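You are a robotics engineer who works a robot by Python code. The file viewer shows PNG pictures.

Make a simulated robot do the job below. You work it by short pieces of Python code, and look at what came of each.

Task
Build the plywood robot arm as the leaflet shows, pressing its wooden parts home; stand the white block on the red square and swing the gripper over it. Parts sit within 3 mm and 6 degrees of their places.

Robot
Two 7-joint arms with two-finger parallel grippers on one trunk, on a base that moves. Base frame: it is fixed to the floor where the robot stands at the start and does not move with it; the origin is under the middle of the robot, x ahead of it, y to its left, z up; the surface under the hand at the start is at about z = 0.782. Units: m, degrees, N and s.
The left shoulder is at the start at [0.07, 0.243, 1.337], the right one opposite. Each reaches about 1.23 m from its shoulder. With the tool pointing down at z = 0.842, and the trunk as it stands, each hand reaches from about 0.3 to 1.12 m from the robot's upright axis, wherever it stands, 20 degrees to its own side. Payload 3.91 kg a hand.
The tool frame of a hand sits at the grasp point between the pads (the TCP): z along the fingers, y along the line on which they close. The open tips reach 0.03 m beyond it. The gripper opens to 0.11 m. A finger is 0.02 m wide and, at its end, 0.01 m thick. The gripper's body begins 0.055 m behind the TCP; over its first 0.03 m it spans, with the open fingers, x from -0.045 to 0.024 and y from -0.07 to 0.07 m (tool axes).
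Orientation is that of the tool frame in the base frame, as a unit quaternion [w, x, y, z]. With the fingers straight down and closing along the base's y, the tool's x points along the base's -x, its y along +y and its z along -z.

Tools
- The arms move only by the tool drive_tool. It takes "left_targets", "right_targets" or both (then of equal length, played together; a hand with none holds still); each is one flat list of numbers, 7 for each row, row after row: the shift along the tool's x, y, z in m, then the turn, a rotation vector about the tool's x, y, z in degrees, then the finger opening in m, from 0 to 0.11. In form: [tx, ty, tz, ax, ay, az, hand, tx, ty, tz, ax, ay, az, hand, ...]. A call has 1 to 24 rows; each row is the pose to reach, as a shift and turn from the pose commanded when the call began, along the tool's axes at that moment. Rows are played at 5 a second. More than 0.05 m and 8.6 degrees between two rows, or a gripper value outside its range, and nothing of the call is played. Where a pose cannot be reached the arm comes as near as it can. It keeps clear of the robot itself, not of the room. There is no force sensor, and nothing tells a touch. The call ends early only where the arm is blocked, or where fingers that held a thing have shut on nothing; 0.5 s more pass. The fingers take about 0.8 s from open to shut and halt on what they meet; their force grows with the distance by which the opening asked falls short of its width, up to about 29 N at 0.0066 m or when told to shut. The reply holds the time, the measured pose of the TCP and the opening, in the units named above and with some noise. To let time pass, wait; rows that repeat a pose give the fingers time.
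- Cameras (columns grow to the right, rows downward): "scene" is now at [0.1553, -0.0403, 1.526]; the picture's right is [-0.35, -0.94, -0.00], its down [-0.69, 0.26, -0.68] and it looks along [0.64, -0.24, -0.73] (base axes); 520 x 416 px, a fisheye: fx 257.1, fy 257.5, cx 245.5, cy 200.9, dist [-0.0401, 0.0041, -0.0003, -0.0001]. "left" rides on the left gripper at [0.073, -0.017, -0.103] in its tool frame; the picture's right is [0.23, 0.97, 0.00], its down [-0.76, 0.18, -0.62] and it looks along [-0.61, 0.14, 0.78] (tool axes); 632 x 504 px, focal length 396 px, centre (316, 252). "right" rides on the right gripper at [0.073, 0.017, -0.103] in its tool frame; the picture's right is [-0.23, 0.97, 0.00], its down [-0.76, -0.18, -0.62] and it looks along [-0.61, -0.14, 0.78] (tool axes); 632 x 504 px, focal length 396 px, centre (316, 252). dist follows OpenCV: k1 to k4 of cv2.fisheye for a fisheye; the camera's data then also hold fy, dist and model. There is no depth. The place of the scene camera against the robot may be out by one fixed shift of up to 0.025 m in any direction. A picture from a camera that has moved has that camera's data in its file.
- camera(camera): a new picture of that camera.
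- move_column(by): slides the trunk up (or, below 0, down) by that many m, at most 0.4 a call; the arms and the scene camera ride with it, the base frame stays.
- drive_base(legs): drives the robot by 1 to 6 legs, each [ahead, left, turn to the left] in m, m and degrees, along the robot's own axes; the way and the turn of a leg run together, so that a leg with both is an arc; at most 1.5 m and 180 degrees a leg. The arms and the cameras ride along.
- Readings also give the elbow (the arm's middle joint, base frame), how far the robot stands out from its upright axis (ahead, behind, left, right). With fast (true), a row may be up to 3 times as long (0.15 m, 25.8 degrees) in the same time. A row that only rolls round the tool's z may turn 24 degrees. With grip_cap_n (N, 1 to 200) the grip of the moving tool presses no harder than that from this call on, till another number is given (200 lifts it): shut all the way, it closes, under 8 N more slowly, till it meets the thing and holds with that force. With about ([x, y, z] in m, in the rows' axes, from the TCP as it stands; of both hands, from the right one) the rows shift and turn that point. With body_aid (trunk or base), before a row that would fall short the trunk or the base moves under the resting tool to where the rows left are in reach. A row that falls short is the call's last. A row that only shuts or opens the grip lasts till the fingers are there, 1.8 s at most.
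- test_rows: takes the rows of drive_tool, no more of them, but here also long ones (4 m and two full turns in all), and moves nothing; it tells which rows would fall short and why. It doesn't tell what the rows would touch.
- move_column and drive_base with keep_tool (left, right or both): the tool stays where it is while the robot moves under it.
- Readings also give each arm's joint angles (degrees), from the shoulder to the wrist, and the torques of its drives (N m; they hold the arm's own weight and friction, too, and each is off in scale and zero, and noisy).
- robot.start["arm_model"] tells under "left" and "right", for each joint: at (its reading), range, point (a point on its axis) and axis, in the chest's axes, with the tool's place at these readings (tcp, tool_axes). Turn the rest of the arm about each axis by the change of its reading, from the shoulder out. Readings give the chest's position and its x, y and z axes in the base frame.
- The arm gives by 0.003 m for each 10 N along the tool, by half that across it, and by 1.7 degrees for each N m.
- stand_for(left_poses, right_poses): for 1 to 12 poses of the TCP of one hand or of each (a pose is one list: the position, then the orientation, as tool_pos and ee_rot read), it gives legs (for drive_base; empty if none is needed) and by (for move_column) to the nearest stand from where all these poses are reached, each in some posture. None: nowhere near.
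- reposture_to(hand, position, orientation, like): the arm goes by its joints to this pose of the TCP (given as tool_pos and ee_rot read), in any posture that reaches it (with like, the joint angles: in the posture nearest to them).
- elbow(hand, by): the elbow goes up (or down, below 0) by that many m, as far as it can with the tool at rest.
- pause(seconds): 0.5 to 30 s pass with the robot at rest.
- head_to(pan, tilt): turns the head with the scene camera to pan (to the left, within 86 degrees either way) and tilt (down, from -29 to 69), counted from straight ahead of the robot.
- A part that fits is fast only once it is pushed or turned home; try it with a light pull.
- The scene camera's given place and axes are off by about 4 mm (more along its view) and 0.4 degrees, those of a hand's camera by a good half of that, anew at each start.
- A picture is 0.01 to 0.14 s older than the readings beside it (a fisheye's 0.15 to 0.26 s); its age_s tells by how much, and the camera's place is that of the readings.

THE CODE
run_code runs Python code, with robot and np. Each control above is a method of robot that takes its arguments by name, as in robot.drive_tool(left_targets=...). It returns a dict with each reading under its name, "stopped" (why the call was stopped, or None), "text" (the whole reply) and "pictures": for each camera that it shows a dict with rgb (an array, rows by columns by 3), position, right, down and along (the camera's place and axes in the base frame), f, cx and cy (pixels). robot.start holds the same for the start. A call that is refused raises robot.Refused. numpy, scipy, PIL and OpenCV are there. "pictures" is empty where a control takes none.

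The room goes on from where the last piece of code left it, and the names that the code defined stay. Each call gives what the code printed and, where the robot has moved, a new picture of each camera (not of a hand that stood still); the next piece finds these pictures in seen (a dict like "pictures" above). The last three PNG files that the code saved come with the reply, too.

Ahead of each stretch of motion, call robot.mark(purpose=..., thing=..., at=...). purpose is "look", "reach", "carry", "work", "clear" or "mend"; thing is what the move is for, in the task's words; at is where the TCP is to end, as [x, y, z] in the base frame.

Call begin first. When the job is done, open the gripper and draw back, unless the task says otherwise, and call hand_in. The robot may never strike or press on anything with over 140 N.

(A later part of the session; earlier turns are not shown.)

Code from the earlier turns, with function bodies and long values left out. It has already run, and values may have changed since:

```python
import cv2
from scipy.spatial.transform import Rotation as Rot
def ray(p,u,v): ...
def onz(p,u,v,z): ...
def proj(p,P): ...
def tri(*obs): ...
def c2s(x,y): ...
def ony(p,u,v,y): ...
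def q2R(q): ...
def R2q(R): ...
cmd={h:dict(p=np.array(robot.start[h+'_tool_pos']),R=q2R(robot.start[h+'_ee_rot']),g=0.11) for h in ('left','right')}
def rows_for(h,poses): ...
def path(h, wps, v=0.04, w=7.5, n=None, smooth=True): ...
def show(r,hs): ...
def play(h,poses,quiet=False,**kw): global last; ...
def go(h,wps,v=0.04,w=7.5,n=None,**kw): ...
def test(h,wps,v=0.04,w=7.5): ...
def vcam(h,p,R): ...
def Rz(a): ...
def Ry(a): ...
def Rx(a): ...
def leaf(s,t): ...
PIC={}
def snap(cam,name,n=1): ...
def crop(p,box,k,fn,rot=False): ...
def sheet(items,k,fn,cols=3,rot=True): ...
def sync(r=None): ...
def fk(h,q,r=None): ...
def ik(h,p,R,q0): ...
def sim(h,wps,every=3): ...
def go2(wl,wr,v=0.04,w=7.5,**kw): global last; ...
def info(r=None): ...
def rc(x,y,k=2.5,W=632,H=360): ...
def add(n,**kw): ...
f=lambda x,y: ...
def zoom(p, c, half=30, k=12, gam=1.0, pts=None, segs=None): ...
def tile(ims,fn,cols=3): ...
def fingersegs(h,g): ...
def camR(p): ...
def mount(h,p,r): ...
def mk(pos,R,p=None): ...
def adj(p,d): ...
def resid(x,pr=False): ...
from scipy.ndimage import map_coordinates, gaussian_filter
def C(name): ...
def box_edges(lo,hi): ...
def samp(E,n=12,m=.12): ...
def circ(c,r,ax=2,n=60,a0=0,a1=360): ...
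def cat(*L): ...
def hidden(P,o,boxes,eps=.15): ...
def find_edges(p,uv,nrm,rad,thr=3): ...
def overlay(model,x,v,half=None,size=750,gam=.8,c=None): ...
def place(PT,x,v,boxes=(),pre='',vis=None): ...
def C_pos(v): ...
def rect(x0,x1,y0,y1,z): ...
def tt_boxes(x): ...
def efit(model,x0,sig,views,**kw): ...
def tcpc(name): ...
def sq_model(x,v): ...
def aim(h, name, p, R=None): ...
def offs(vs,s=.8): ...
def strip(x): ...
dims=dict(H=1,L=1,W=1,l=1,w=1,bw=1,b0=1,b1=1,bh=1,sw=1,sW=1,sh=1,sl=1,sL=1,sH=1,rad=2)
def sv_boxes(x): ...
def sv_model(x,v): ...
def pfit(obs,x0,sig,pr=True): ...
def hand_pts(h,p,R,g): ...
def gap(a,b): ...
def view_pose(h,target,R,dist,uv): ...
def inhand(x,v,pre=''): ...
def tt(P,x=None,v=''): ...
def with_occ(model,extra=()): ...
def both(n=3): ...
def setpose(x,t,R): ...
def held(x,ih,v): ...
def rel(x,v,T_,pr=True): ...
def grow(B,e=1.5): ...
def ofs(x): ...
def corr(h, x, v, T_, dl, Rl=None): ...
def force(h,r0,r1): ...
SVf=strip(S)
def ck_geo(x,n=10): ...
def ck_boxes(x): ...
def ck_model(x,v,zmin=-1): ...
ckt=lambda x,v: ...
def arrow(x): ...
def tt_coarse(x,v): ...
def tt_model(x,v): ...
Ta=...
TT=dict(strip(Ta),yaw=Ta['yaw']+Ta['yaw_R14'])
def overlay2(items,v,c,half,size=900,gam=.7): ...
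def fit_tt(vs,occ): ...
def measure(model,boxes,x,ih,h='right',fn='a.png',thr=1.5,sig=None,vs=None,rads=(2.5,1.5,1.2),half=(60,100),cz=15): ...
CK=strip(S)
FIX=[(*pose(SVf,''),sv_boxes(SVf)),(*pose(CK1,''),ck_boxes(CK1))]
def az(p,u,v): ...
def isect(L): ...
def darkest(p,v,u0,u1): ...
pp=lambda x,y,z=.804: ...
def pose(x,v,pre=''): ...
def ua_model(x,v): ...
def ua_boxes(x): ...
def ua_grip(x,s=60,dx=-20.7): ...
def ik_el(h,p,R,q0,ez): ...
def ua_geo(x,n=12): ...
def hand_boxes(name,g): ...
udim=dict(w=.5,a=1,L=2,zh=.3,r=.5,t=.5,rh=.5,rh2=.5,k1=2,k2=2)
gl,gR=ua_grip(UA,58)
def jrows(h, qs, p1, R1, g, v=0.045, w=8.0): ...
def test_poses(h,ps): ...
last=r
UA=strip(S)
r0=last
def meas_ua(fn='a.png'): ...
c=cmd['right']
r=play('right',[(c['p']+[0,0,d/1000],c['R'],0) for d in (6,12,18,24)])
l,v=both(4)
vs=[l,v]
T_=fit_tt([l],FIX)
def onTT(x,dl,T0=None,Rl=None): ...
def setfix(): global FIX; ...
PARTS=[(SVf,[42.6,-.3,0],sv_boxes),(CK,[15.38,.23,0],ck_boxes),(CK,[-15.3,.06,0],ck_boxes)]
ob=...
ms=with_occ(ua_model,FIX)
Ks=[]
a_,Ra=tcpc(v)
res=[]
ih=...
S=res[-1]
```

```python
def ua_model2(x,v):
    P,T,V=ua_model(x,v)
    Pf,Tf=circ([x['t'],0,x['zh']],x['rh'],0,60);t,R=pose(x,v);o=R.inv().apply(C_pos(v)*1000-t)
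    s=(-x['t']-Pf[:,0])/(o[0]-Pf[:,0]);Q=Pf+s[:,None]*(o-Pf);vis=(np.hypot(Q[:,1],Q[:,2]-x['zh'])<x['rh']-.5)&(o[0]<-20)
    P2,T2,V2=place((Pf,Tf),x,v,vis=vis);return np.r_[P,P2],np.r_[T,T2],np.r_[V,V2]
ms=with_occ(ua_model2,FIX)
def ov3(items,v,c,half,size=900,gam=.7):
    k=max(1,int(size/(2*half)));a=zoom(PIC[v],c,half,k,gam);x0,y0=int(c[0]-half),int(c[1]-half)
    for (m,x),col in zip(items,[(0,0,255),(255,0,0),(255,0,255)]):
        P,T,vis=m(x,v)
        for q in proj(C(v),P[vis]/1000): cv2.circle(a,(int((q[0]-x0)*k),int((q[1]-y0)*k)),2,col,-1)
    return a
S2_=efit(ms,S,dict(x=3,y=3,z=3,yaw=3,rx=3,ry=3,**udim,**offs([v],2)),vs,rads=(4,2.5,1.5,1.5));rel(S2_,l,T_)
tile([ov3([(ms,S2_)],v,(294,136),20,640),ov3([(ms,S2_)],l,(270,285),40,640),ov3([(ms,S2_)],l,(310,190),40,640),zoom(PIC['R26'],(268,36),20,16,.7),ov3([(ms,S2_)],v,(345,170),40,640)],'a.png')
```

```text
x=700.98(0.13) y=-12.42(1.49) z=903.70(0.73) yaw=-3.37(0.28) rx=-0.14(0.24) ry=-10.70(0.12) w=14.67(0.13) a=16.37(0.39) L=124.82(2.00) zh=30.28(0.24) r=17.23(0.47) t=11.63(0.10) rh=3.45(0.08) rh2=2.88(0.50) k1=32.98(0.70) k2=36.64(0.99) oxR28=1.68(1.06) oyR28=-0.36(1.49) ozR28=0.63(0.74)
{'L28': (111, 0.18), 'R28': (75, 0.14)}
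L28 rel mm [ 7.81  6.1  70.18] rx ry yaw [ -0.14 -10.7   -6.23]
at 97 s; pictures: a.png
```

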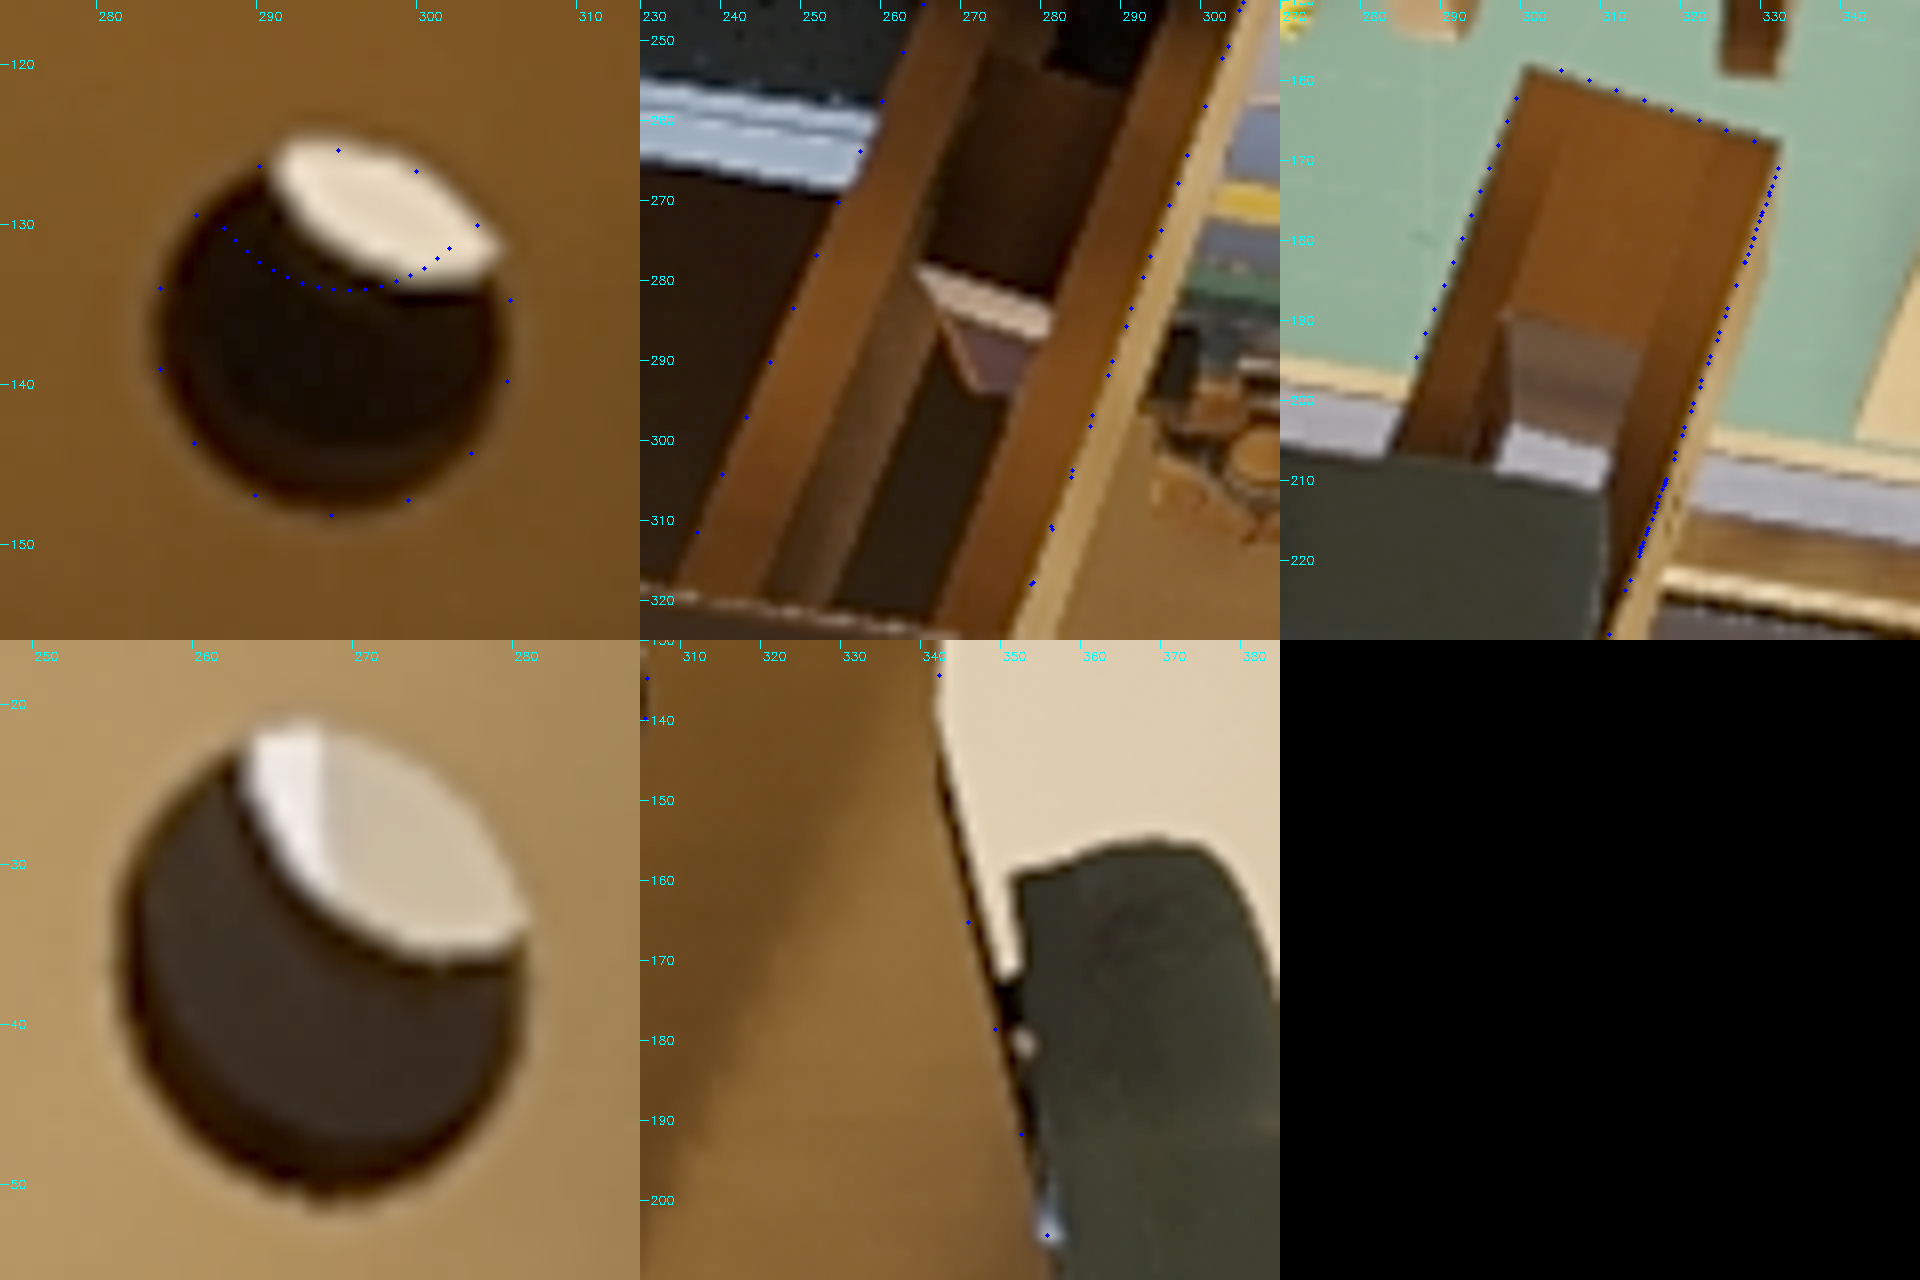

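```python
def find_edges(p,uv,nrm,rad,thr=3):
    if 'lin' not in p: p['lin']=(p['rgb']/255.)**2.0
    s=np.arange(-rad-2,rad+2.01,.2);X=uv[:,None,:]+s[None,:,None]*nrm[:,None,:];tn=np.stack([-nrm[:,1],nrm[:,0]],1)
    I=0
    for o in (-1,0,1):
        Y=X+o*tn[:,None,:]
        I=I+np.stack([map_coordinates(p['lin'][...,c],[Y[...,1]-.5,Y[...,0]-.5],order=1,mode='nearest') for c in range(3)],-1)/3
    G=np.linalg.norm(gaussian_filter(I,(0,2.5,0),order=(0,1,0)),axis=-1)*5
    B=np.linalg.norm(gaussian_filter(I,(0,2.5,0)),axis=-1)/1.732+.004
    pk=np.zeros_like(G,bool);pk[:,1:-1]=(G[:,1:-1]>=G[:,:-2])&(G[:,1:-1]>G[:,2:]);pk&=np.abs(s)<=rad
    sc=G*89*B**-.65*pk*np.exp(-.5*(s/rad)**2);j=sc.argmax(1).clip(1,len(s)-2);i=np.arange(len(uv))
    a,b,c=G[i,j-1],G[i,j],G[i,j+1];off=s[j]+.2*np.clip(.5*(a-c)/np.minimum(a-2*b+c,-1e-12),-1,1)
    ok=(sc.max(1)>thr)&(uv[:,0]>3)&(uv[:,1]>3)&(uv[:,0]<629)&(uv[:,1]<500)
    return uv+off[:,None]*nrm,ok
# refit the turntable's sizes with the unbiased edges
vt=['L4','L5','L8','R10','R11','R14']
Ta=efit(with_occ(tt_model),Ta,dict(yaw=1,yaw_L4=1,yaw_L5=1,yaw_R11=1,yaw_R14=1,a1=2,a0=2,aw=2,az=.3,**dims,**offs(vt,.7)),vt,rads=(1.5,1.2))
TT=dict(strip(Ta),yaw=TT['yaw']);T_=fit_tt([l],FIX);TT['yaw']=T_['yaw'];setfix()
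Rp=Ra*Rot.from_rotvec(np.radians([0,-12,-.3]))*gR.inv()
x0=dict(setpose(dict(S2_,t=11.8,w=14.9,rh=3.4),[S['x'],S['y'],S['z']],Rp),**ofs(T_))
ob=[(v,'-t,-w,0',(243.1,21.8)),(v,'-t,w,0',(350.3,26.5)),(v,'-t,0,zh',(294.6,136.5)),(l,'-t,w,0',(300.5,158)),(l,'t,w,0',(332.8,167.3))]
x0=pfit(ob,x0,dict(x=5,y=5,z=5,yaw=.1,rx=2,ry=.1,**offs([v],1.5)))
S=efit(ms,x0,dict(x=3,y=3,z=3,yaw=1,rx=1,ry=1,**udim,**offs([v],2)),vs,rads=(2,2,1.5,1.5));rel(S,l,T_)
ih=inhand(S,v);print(ih[1].inv().apply(-ih[0]),np.degrees((ih[1]*gR).as_rotvec()))
tile([ov3([(ms,S)],v,(294,136),20,640),ov3([(ms,S)],l,(270,285),40,640),ov3([(ms,S)],l,(310,190),40,640),ov3([(ms,S)],v,(300,80),80,640),ov3([(ms,S)],v,(310,230),80,640)],'a.png')
```

```text
yaw=-1.36(0.06) yaw_L4=44.98(0.08) yaw_L5=45.12(0.08) yaw_R11=-0.61(0.08) yaw_R14=-0.51(0.10) a1=65.16(0.20) a0=46.00(0.08) aw=9.07(0.09) az=0.13(0.10) H=11.47(0.08) L=40.37(0.07) W=22.68(0.05) l=35.89(0.06) w=19.27(0.04) bw=11.77(0.03) b0=15.13(0.07) b1=15.44(0.06) bh=11.49(0.08) sw=10.87(0.06) sW=14.36(0.05) sh=11.60(0.14) sl=61.34(0.14) sL=64.93(0.16) sH=35.25(0.15) rad=68.73(0.10) oxL4=-0.24(0.07) oyL4=-0.13(0.10) ozL4=-0.02(0.27) oxL5=0.10(0.07) oyL5=-0.04(0.10) ozL5=-0.14(0.20) oxL8=0.09(0.29) oyL8=0.24(0.31) ozL8=-0.03(0.23) oxR10=-1.06(0.06) oyR10=-1.13(0.04) ozR10=-1.22(0.26) oxR11=-1.38(0.06) oyR11=-0.90(0.04) ozR11=-1.50(0.24) oxR14=-1.90(0.08) oyR14=-0.35(0.12) ozR14=-1.57(0.31)
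{'L4': (462, 0.14), 'L5': (391, 0.28), 'L8': (436, 0.24), 'R10': (260, 0.16), 'R11': (268, 0.2), 'R14': (278, 0.2)}
yaw=2.90(0.13) oxL28=-0.27(0.08) oyL28=-0.77(0.29) ozL28=-0.24(0.22)
{'L28': (346, 0.27)}
x=701.67(0.24) y=-12.03(1.27) z=903.94(0.62) yaw=1.52(0.10) rx=-1.11(0.24) ry=-10.72(0.10) oxR28=1.78(0.54) oyR28=0.07(1.27) ozR28=0.52(0.63)
 res [-0.3 -0.   0.2  0.1  0.1 -0.   0.  -0.7  0.1  0.7]
x=702.04(0.15) y=-12.21(1.49) z=904.00(0.71) yaw=1.78(0.37) rx=-1.03(0.25) ry=-11.13(0.18) w=14.96(0.14) a=16.63(0.39) L=124.83(2.00) zh=30.22(0.23) r=17.19(0.46) t=11.56(0.14) rh=3.16(0.09) rh2=2.88(0.50) k1=33.39(0.64) k2=37.17(0.90) oxR28=2.01(1.11) oyR28=0.24(1.49) ozR28=0.56(0.72)
{'L28': (85, 0.42), 'R28': (72, 0.15)}
L28 rel mm [ 8.89  6.25 70.47] rx ry yaw [ -1.03 -11.13  -1.12]
[-21.4441   8.1646  59.9535] [ -0.0691 -12.4586  -0.9836]
at 97 s; pictures: a.png
```

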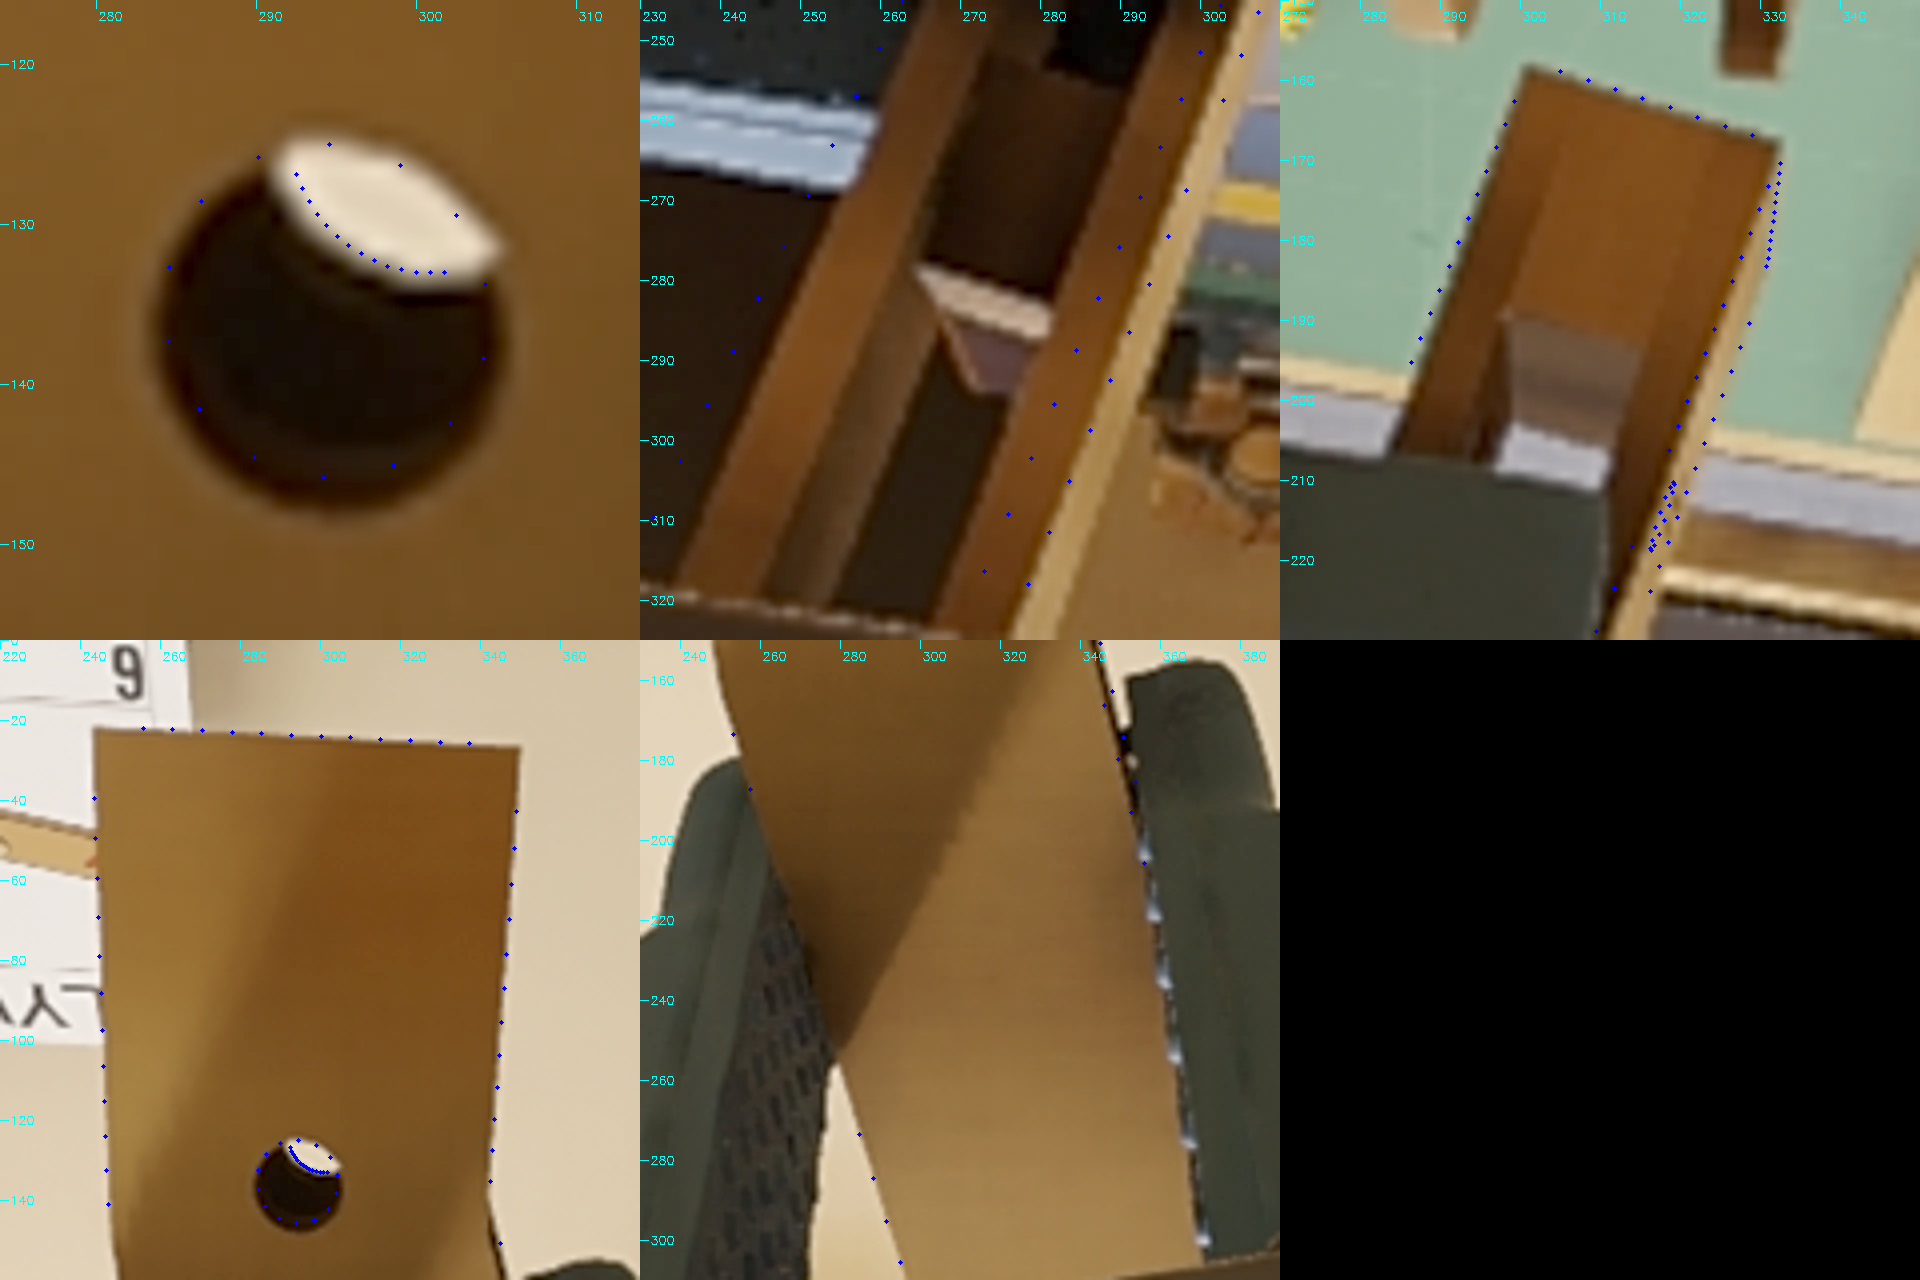

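```python
def find_edges(p,uv,nrm,rad,thr=3):
    if 'lin2' not in p: p['lin2']=(p['rgb']/255.)**1.4
    s=np.arange(-rad-2,rad+2.01,.2);X=uv[:,None,:]+s[None,:,None]*nrm[:,None,:];tn=np.stack([-nrm[:,1],nrm[:,0]],1)
    I=0
    for o in (-1,0,1):
        Y=X+o*tn[:,None,:]
        I=I+np.stack([map_coordinates(p['lin2'][...,c],[Y[...,1]-.5,Y[...,0]-.5],order=1,mode='nearest') for c in range(3)],-1)/3
    G=np.linalg.norm(gaussian_filter(I,(0,2.5,0),order=(0,1,0)),axis=-1)*5
    B=np.linalg.norm(gaussian_filter(I,(0,2.5,0)),axis=-1)/1.732+.01
    pk=np.zeros_like(G,bool);pk[:,1:-1]=(G[:,1:-1]>=G[:,:-2])&(G[:,1:-1]>G[:,2:]);pk&=np.abs(s)<=rad
    sc=G*127*B**-.5*pk*np.exp(-.5*(s/rad)**2);j=sc.argmax(1).clip(1,len(s)-2);i=np.arange(len(uv))
    a,b,c=G[i,j-1],G[i,j],G[i,j+1];off=s[j]+.2*np.clip(.5*(a-c)/np.minimum(a-2*b+c,-1e-12),-1,1)
    ok=(sc.max(1)>thr)&(uv[:,0]>3)&(uv[:,1]>3)&(uv[:,0]<629)&(uv[:,1]<500)
    return uv+off[:,None]*nrm,ok
def score(model,x,views,thr=3):
    out=[]
    for v in views:
        c=C(v);P,T,vis=model(x,v);uv=proj(c,P/1000);t=proj(c,(P+.1*T)/1000)-uv;t/=np.linalg.norm(t,axis=1)[:,None]+1e-12;n=np.stack([t[:,1],-t[:,0]],1)
        vis=vis&(uv[:,0]>3)&(uv[:,1]>3)&(uv[:,0]<629)&(uv[:,1]<500)
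        e,ok=find_edges(PIC[v],uv,n,1.5,thr);out.append(round(float((ok&vis&(np.linalg.norm(e-uv,axis=1)<.7)).sum()/max(vis.sum(),1)),2))
    return out
res=[]
for a,b in((0,-10.3),(.7,-10.8),(0,-11)):
    Rp=Ra*Rot.from_rotvec(np.radians([a,b,-.6]))*gR.inv()
    x0=dict(setpose(dict(S2_,t=11.7,w=14.85,rh=3.4),[S['x'],S['y'],S['z']],Rp),**ofs(T_))
    x0=pfit(ob,x0,dict(x=5,y=5,z=5,yaw=.02,rx=2,ry=.02,**offs([v],1.5)),pr=False)
    x1=efit(ms,x0,dict(x=3,y=3,z=3,yaw=1,rx=1,ry=1,**udim,**offs([v],2)),vs,rads=(2,2,1.5,1.5));rel(x1,l,T_);print(score(ms,x1,vs));res.append(x1)
S=max(res,key=lambda x:sum(score(ms,x,vs)))
ih=inhand(S,v);print(ih[1].inv().apply(-ih[0]),np.degrees((ih[1]*gR).as_rotvec()))
tile([ov3([(ms,S)],v,(294,136),20,640),ov3([(ms,S)],l,(270,285),40,640),ov3([(ms,S)],l,(310,190),40,640)],'a.png')
```

```text
x=701.76(0.11) y=-11.77(1.45) z=904.08(0.68) yaw=1.50(0.23) rx=-0.95(0.23) ry=-9.38(0.11) w=14.79(0.13) a=16.33(0.36) L=124.79(2.00) zh=30.40(0.23) r=17.31(0.43) t=11.70(0.10) rh=3.50(0.08) rh2=2.88(0.50) k1=33.20(0.63) k2=37.37(0.97) oxR28=0.80(1.02) oyR28=-0.15(1.45) ozR28=-0.05(0.71)
{'L28': (110, 0.12), 'R28': (78, 0.14)}
L28 rel mm [ 8.63  6.7  70.55] rx ry yaw [-0.95 -9.38 -1.4 ]
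[0.88, 1.0]
x=701.76(0.11) y=-11.80(1.45) z=904.06(0.68) yaw=1.46(0.23) rx=-0.94(0.23) ry=-9.40(0.11) w=14.80(0.13) a=16.33(0.36) L=124.79(2.00) zh=30.41(0.23) r=17.32(0.43) t=11.71(0.10) rh=3.50(0.07) rh2=2.88(0.50) k1=33.18(0.62) k2=37.40(0.97) oxR28=0.89(1.02) oyR28=-0.13(1.45) ozR28=-0.02(0.71)
{'L28': (110, 0.12), 'R28': (78, 0.13)}
L28 rel mm [ 8.62  6.67 70.54] rx ry yaw [-0.94 -9.4  -1.45]
[0.88, 1.0]
x=701.76(0.11) y=-11.75(1.45) z=904.09(0.68) yaw=1.51(0.23) rx=-0.96(0.23) ry=-9.39(0.11) w=14.79(0.13) a=16.32(0.36) L=124.79(2.00) zh=30.40(0.23) r=17.30(0.43) t=11.70(0.10) rh=3.50(0.08) rh2=2.88(0.50) k1=33.20(0.63) k2=37.37(0.97) oxR28=0.83(1.02) oyR28=-0.17(1.45) ozR28=-0.06(0.71)
{'L28': (110, 0.12), 'R28': (78, 0.14)}
L28 rel mm [ 8.63  6.72 70.56] rx ry yaw [-0.96 -9.39 -1.4 ]
[0.88, 1.0]
[-21.7517   8.018   59.5452] [ -0.3189 -10.7034  -0.9789]
at 97 s; pictures: a.png
```

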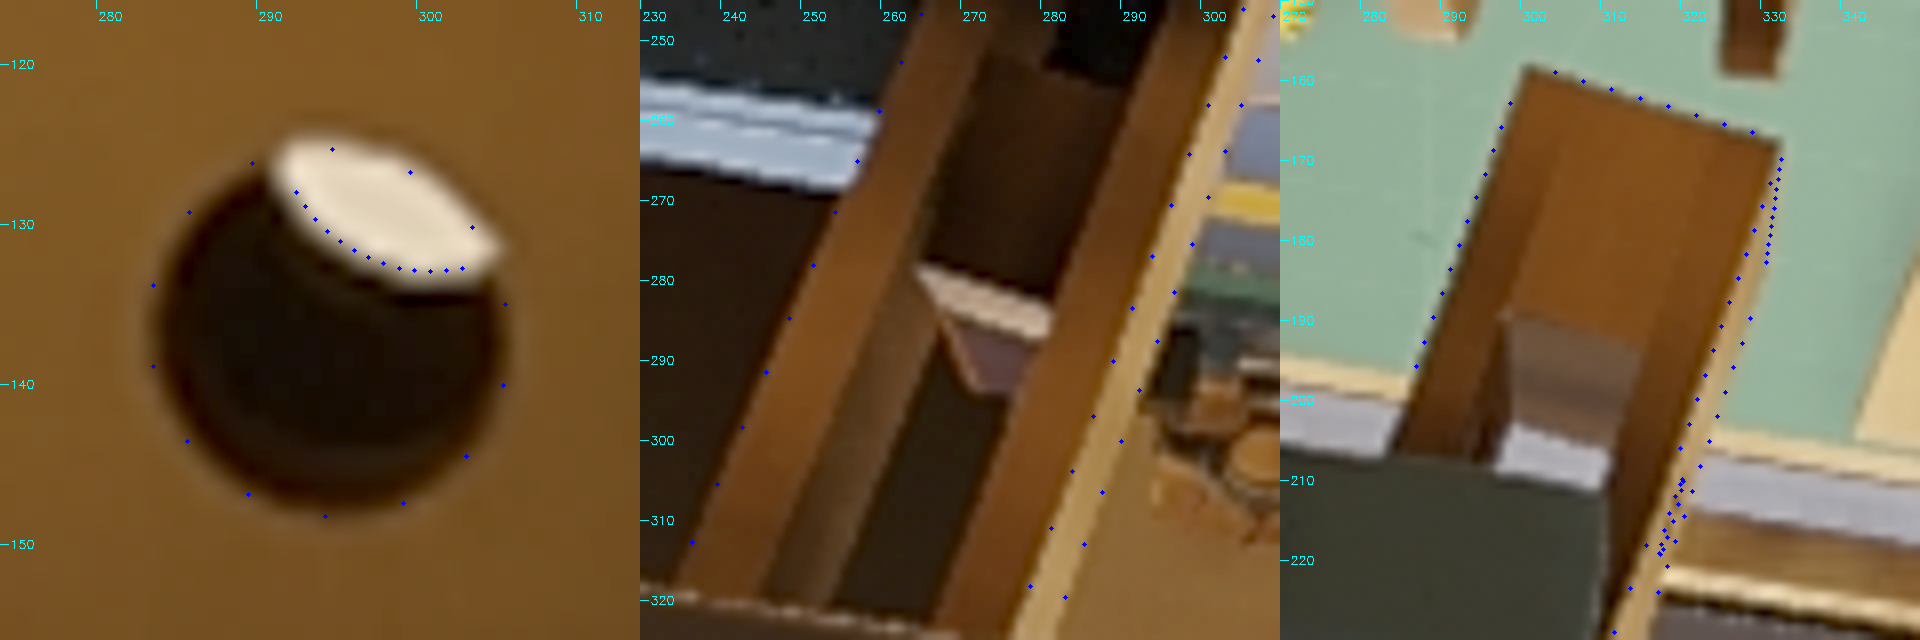

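```python
UA=strip(S);ihU=inhand(S,v)
gl2=ihU[1].inv().apply(-ihU[0]);gR2=ihU[1].inv()
from matplotlib.path import Path as MP
```

```text
Traceback (most recent call last):
  File "code69", line 4, in <module>
    from matplotlib.path import Path as MP
ModuleNotFoundError: No module named 'matplotlib'
at 97 s; pictures: none, as the robot has not moved
```

```python
(Pk,_),_=ck_geo(CK,30);hull=cv2.convexHull(Pk[:,1:].astype(np.float32))
def B(lo,hi,n=(9,7,14)): return np.stack(np.meshgrid(*[np.linspace(a,b,k) for a,b,k in zip(lo,hi,n)]),-1).reshape(-1,3)
for g in(29.6,36):
  for k in(-1,1):
    for nm,P in(('tip',B([-10,k*g/2,8],[10,k*(g/2+11),30])),('root',B([-10.5,k*g/2,-55],[10.5,k*(g/2+19),8]))):
        Q=gR2.apply(P)+gl2;Q=Q[(np.abs(Q[:,0])>11.5)&(np.abs(Q[:,0])<19.5)]
        print(g,k,nm,min([-cv2.pointPolygonTest(hull,(float(q[1]),float(q[2])),True) for q in Q],default=99))
pf2=tt(gl2);Rf2=Rz(TT['yaw'])*gR2;H=hand_pts('right',pf2,Rf2,.03);print(pf2,H.min(0),H[H[:,2]<.84].max(0),vcam('right',pf2,Rf2)['position'])
S6=snap('scene','s6',6);tile([zoom(S6,(205,215),60,7,.7),zoom(PIC['R25'],(570,60),62,6,.7)],'a.png')
```

```text
29.6 -1 tip 0.13535338817106166
29.6 -1 root 0.21627230890747465
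29.6 1 tip 1.4052216331562273
29.6 1 root 1.5232815415484213
36 -1 tip 2.453385911731391
36 -1 root 2.5193638393166014
36 1 tip 3.5515574822404656
36 1 root 3.6690653559038577
[ 0.6714 -0.012   0.8931] [ 0.4245 -0.092   0.7988] [0.5721 0.0081 0.8394] [ 0.5562 -0.0148  0.8377]
at 97 s; pictures: a.png
```

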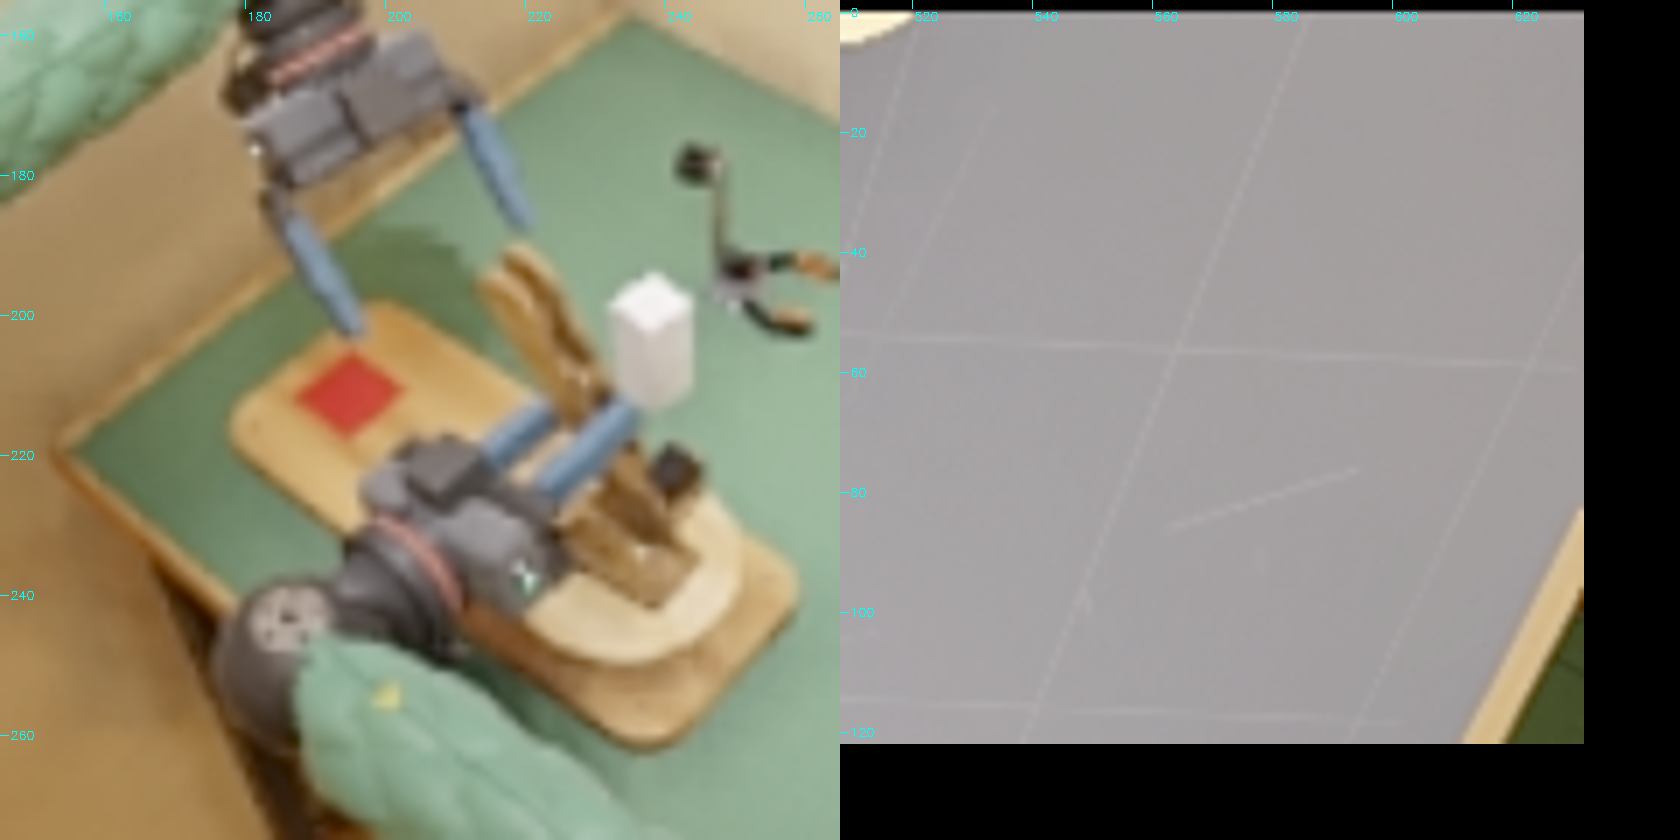

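```python
def meas_ua(fn='a.png',cheek=False):
    global S,T_,v,l
    vs=both(4);l,v=vs;S0_=held(UA,ihU,v);occ=[(*pose(S0_,''),grow(ua_boxes(S0_)))]+FIX
    T_=fit_tt([l],occ);TT['yaw']=T_['yaw'];setfix()
    ms=with_occ(ua_model2,FIX+[(*pose(T_,''),tt_boxes(T_))])
    # right view: part against the right camera (slip check); left view: part against the turntable
    SR=efit(ms,S0_,dict(x=1,y=1,z=1,rx=.3),[v],rads=(3,1.5),pr=False);print('slip in hand',(inhand(SR,v)[0]-ihU[0]).round(2),score(ms,SR,[v]))
    res=[efit(ms,dict(S0_,x=S0_['x']+dx,**ofs(T_)),dict(x=3,z=3,ry=.5,yaw=.3),[l],rads=(2.5,1.5,1.5),pr=False) for dx in(-1.5,0,1.5,3)]
    S=max(res,key=lambda x:score(ms,x,[l]));print('left score',score(ms,S,[l]))
    for k in 'xyz': S['o'+k+v]=T_['o'+k+v]=SR[k]-S[k]
    mk_=with_occ(lambda x,u:ck_model(x,u,17));K=dict(onTT(CK,[-15.3,.06,0]),**ofs(T_))
    if cheek:
        K=efit(mk_,K,{'oy'+v:3,'oz'+v:1},[v],rads=(8,5,3,1.5),thr=1.5);dy=K['oy'+v]-T_['oy'+v];S['y']-=dy;S['oy'+v]=T_['oy'+v]=K['oy'+v];print('dz by cheek',round(T_['oz'+v]-K['oz'+v],2))
    d=rel(S,l,T_)[0]
    K2=dict(onTT(CK,[15.38,.23,0]),**ofs(T_));cl=proj(C(l),pose(S,l)[0]/1000)[0]
    tile([ov3([(ms,S),(mk_,K),(mk_,K2)],l,cl,40,900),ov3([(ms,SR),(mk_,K)],v,(295,100),100,900)],fn);return d
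T_.update(ofs(S));robot.mark(purpose='carry',thing='wooden upper arm',at=list(pf2))
p,R=corr('right',S,v,T_,[0,0.3,60])
r=go('right',[(p,R,None)],v=.01,w=4);r0=last
d=meas_ua()
```

```text
right t 97.8 pos [ 0.6744 -0.0122  0.9537] err mm [ 0.2 -0.4  0. ] rot err [ 0.24 -0.09  0.06] grip 0.0295 stop None
views L29 R29 tcp by camera [0.7076 0.1368 0.9905] [ 0.6724 -0.0125  0.9516]
yaw=2.79(0.14) oxL29=-0.16(0.08) oyL29=0.54(0.31) ozL29=-0.89(0.23)
{'L29': (344, 0.28)}
slip in hand [ 0.03  0.03 -0.1 ] [1.0]
left score [0.86]
L29 rel mm [ 0.28 -0.38 59.69] rx ry yaw [ 0.07 -0.32  0.41]
at 98 s; pictures: scene, right, a.png
```

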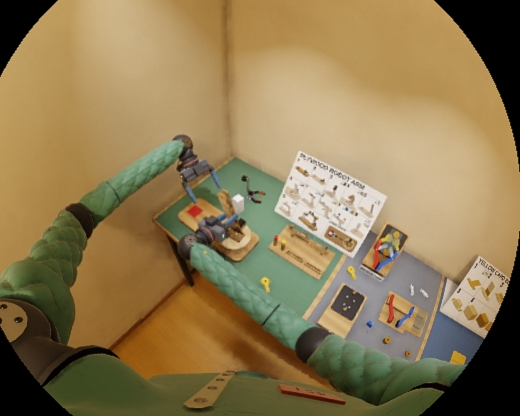

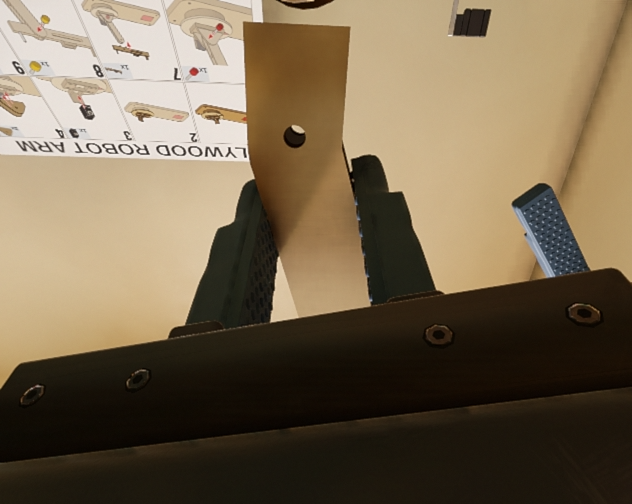

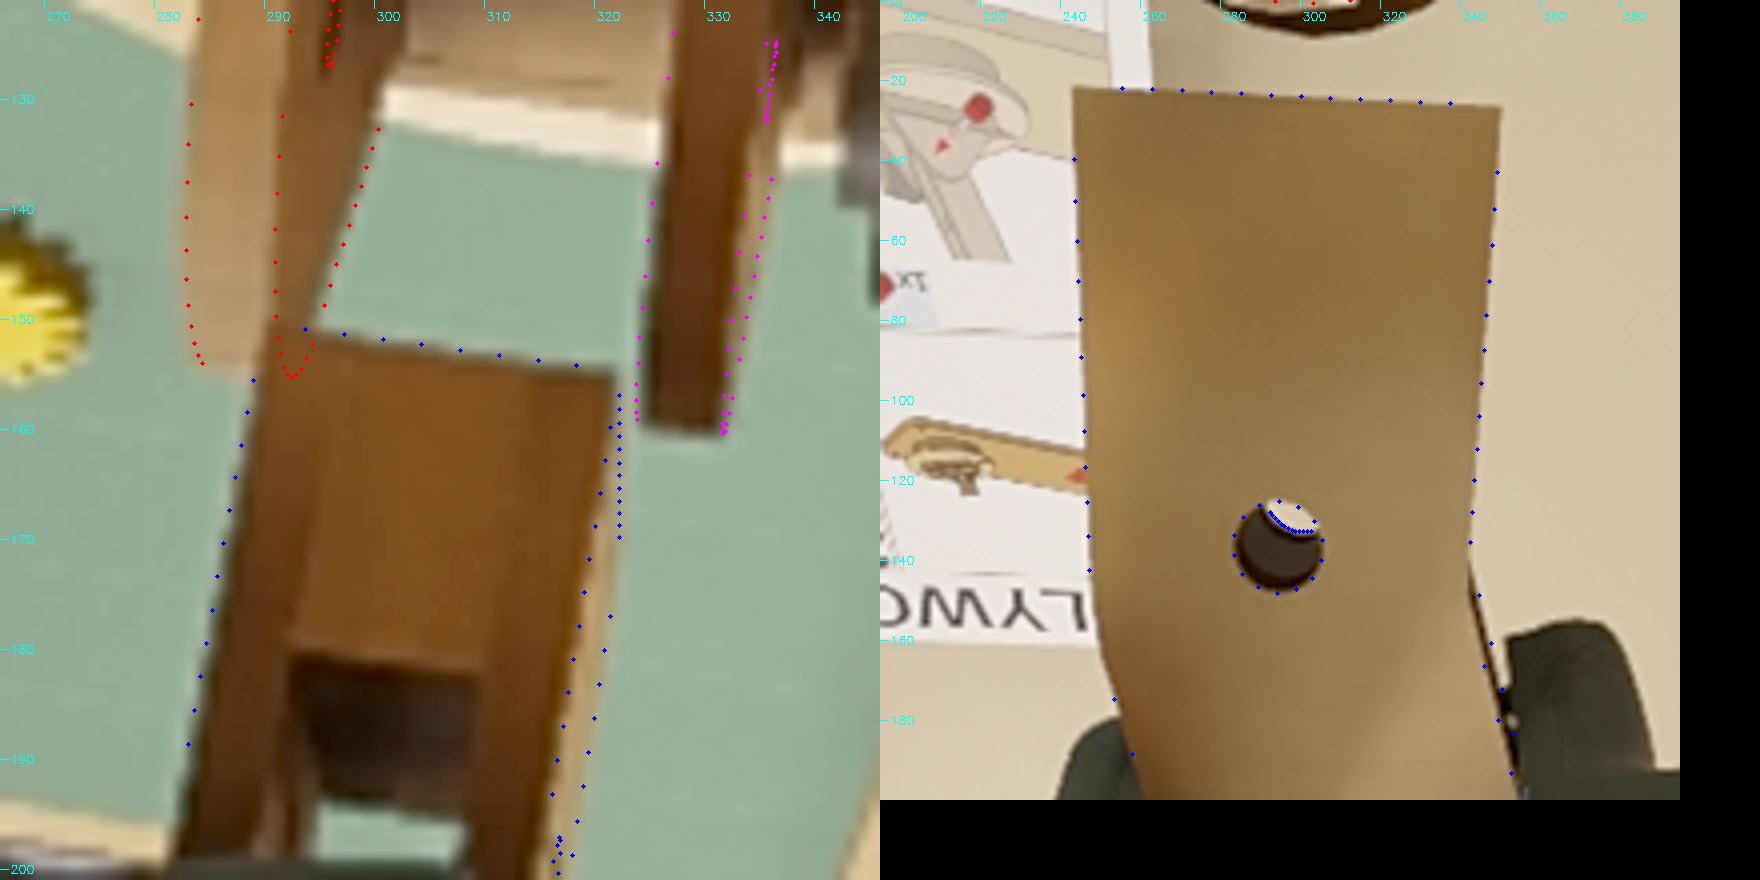

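```python
p,R=corr('right',S,v,T_,[0.1,0,55.8],Rz(.2)*Ry(-.2))
r=play('right',[(p,R,0)]);force('right',r0,r)
d=meas_ua(cheek=True)
```

```text
right t 98.9 pos [ 0.6735 -0.0109  0.9514] err mm [-0.7  0.4  1.6] rot err [-0.13  0.3  -0.17] grip 0.0295 stop None
dtorque [-1.69 -0.35  0.36  0.39  0.03 -0.01  0.01] push N [-0.4 -0.2 -0.1]
views L30 R30 tcp by camera [0.7077 0.1368 0.9905] [ 0.6721 -0.0108  0.9506]
yaw=2.75(0.14) oxL30=-0.14(0.08) oyL30=0.78(0.31) ozL30=-0.81(0.23)
{'L30': (347, 0.28)}
slip in hand [ 0.02  0.05 -0.11] [1.0]
left score [0.87]
oyR30=-0.02(0.30) ozR30=0.68(0.08)
{'R30': (14, 0.26)}
dz by cheek -1.11
L30 rel mm [-0.9   0.97 57.92] rx ry yaw [-0.17  0.1  -0.08]
at 99 s; pictures: scene, a.png
```

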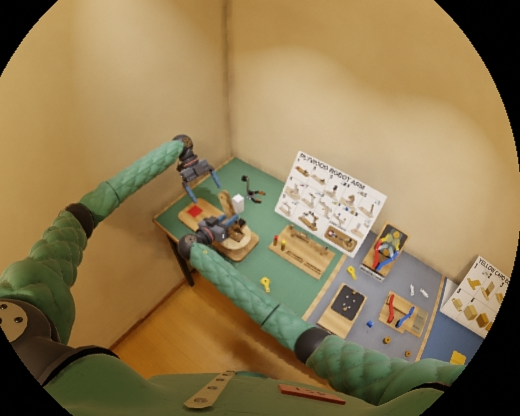

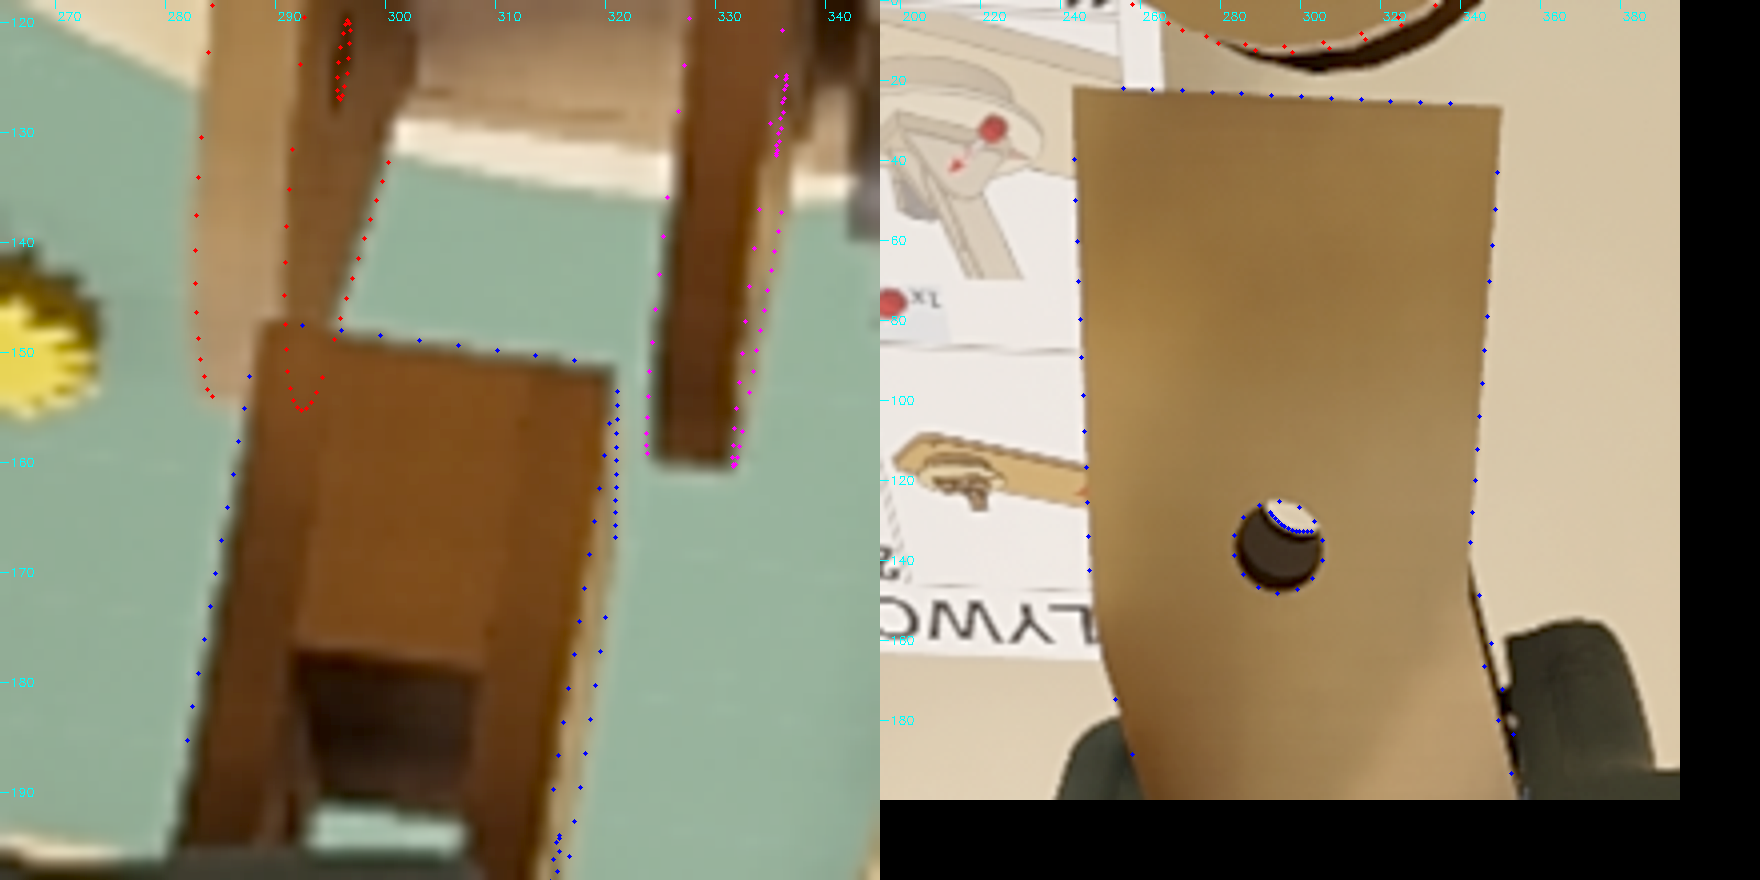

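```python
def nudge(h,dl,rows=1,g=0,quiet=False):
    c=cmd[h];D=Rz(TT['yaw']).apply(np.array(dl,float))/1000
    return play(h,[(c['p']+D*(i+1)/rows,c['R'],g) for i in range(rows)],quiet=quiet)
r=nudge('right',[1.0,-.6,-2]);force('right',r0,r)
d=meas_ua(cheek=True)
```

```text
right t 99.4 pos [ 0.6749 -0.0111  0.9478] err mm [-0.3  0.8 -0. ] rot err [-0.17  0.18 -0.48] grip 0.0295 stop None
dtorque [-0.48 -1.15  1.75 -0.25  0.03  0.19  0.16] push N [ 2.3  1.  -0.4]
views L31 R31 tcp by camera [0.7076 0.1368 0.9904] [ 0.6734 -0.0118  0.9481]
yaw=2.78(0.14) oxL31=-0.16(0.08) oyL31=0.56(0.31) ozL31=-0.92(0.23)
{'L31': (343, 0.28)}
slip in hand [-0.    0.09 -0.07] [0.94]
left score [0.88]
oyR31=-0.28(0.17) ozR31=1.37(0.07)
{'R31': (19, 0.44)}
dz by cheek -0.73
L31 rel mm [ 0.81  0.12 54.41] rx ry yaw [-0.3   0.07 -0.13]
at 99 s; pictures: scene, right, a.png
```

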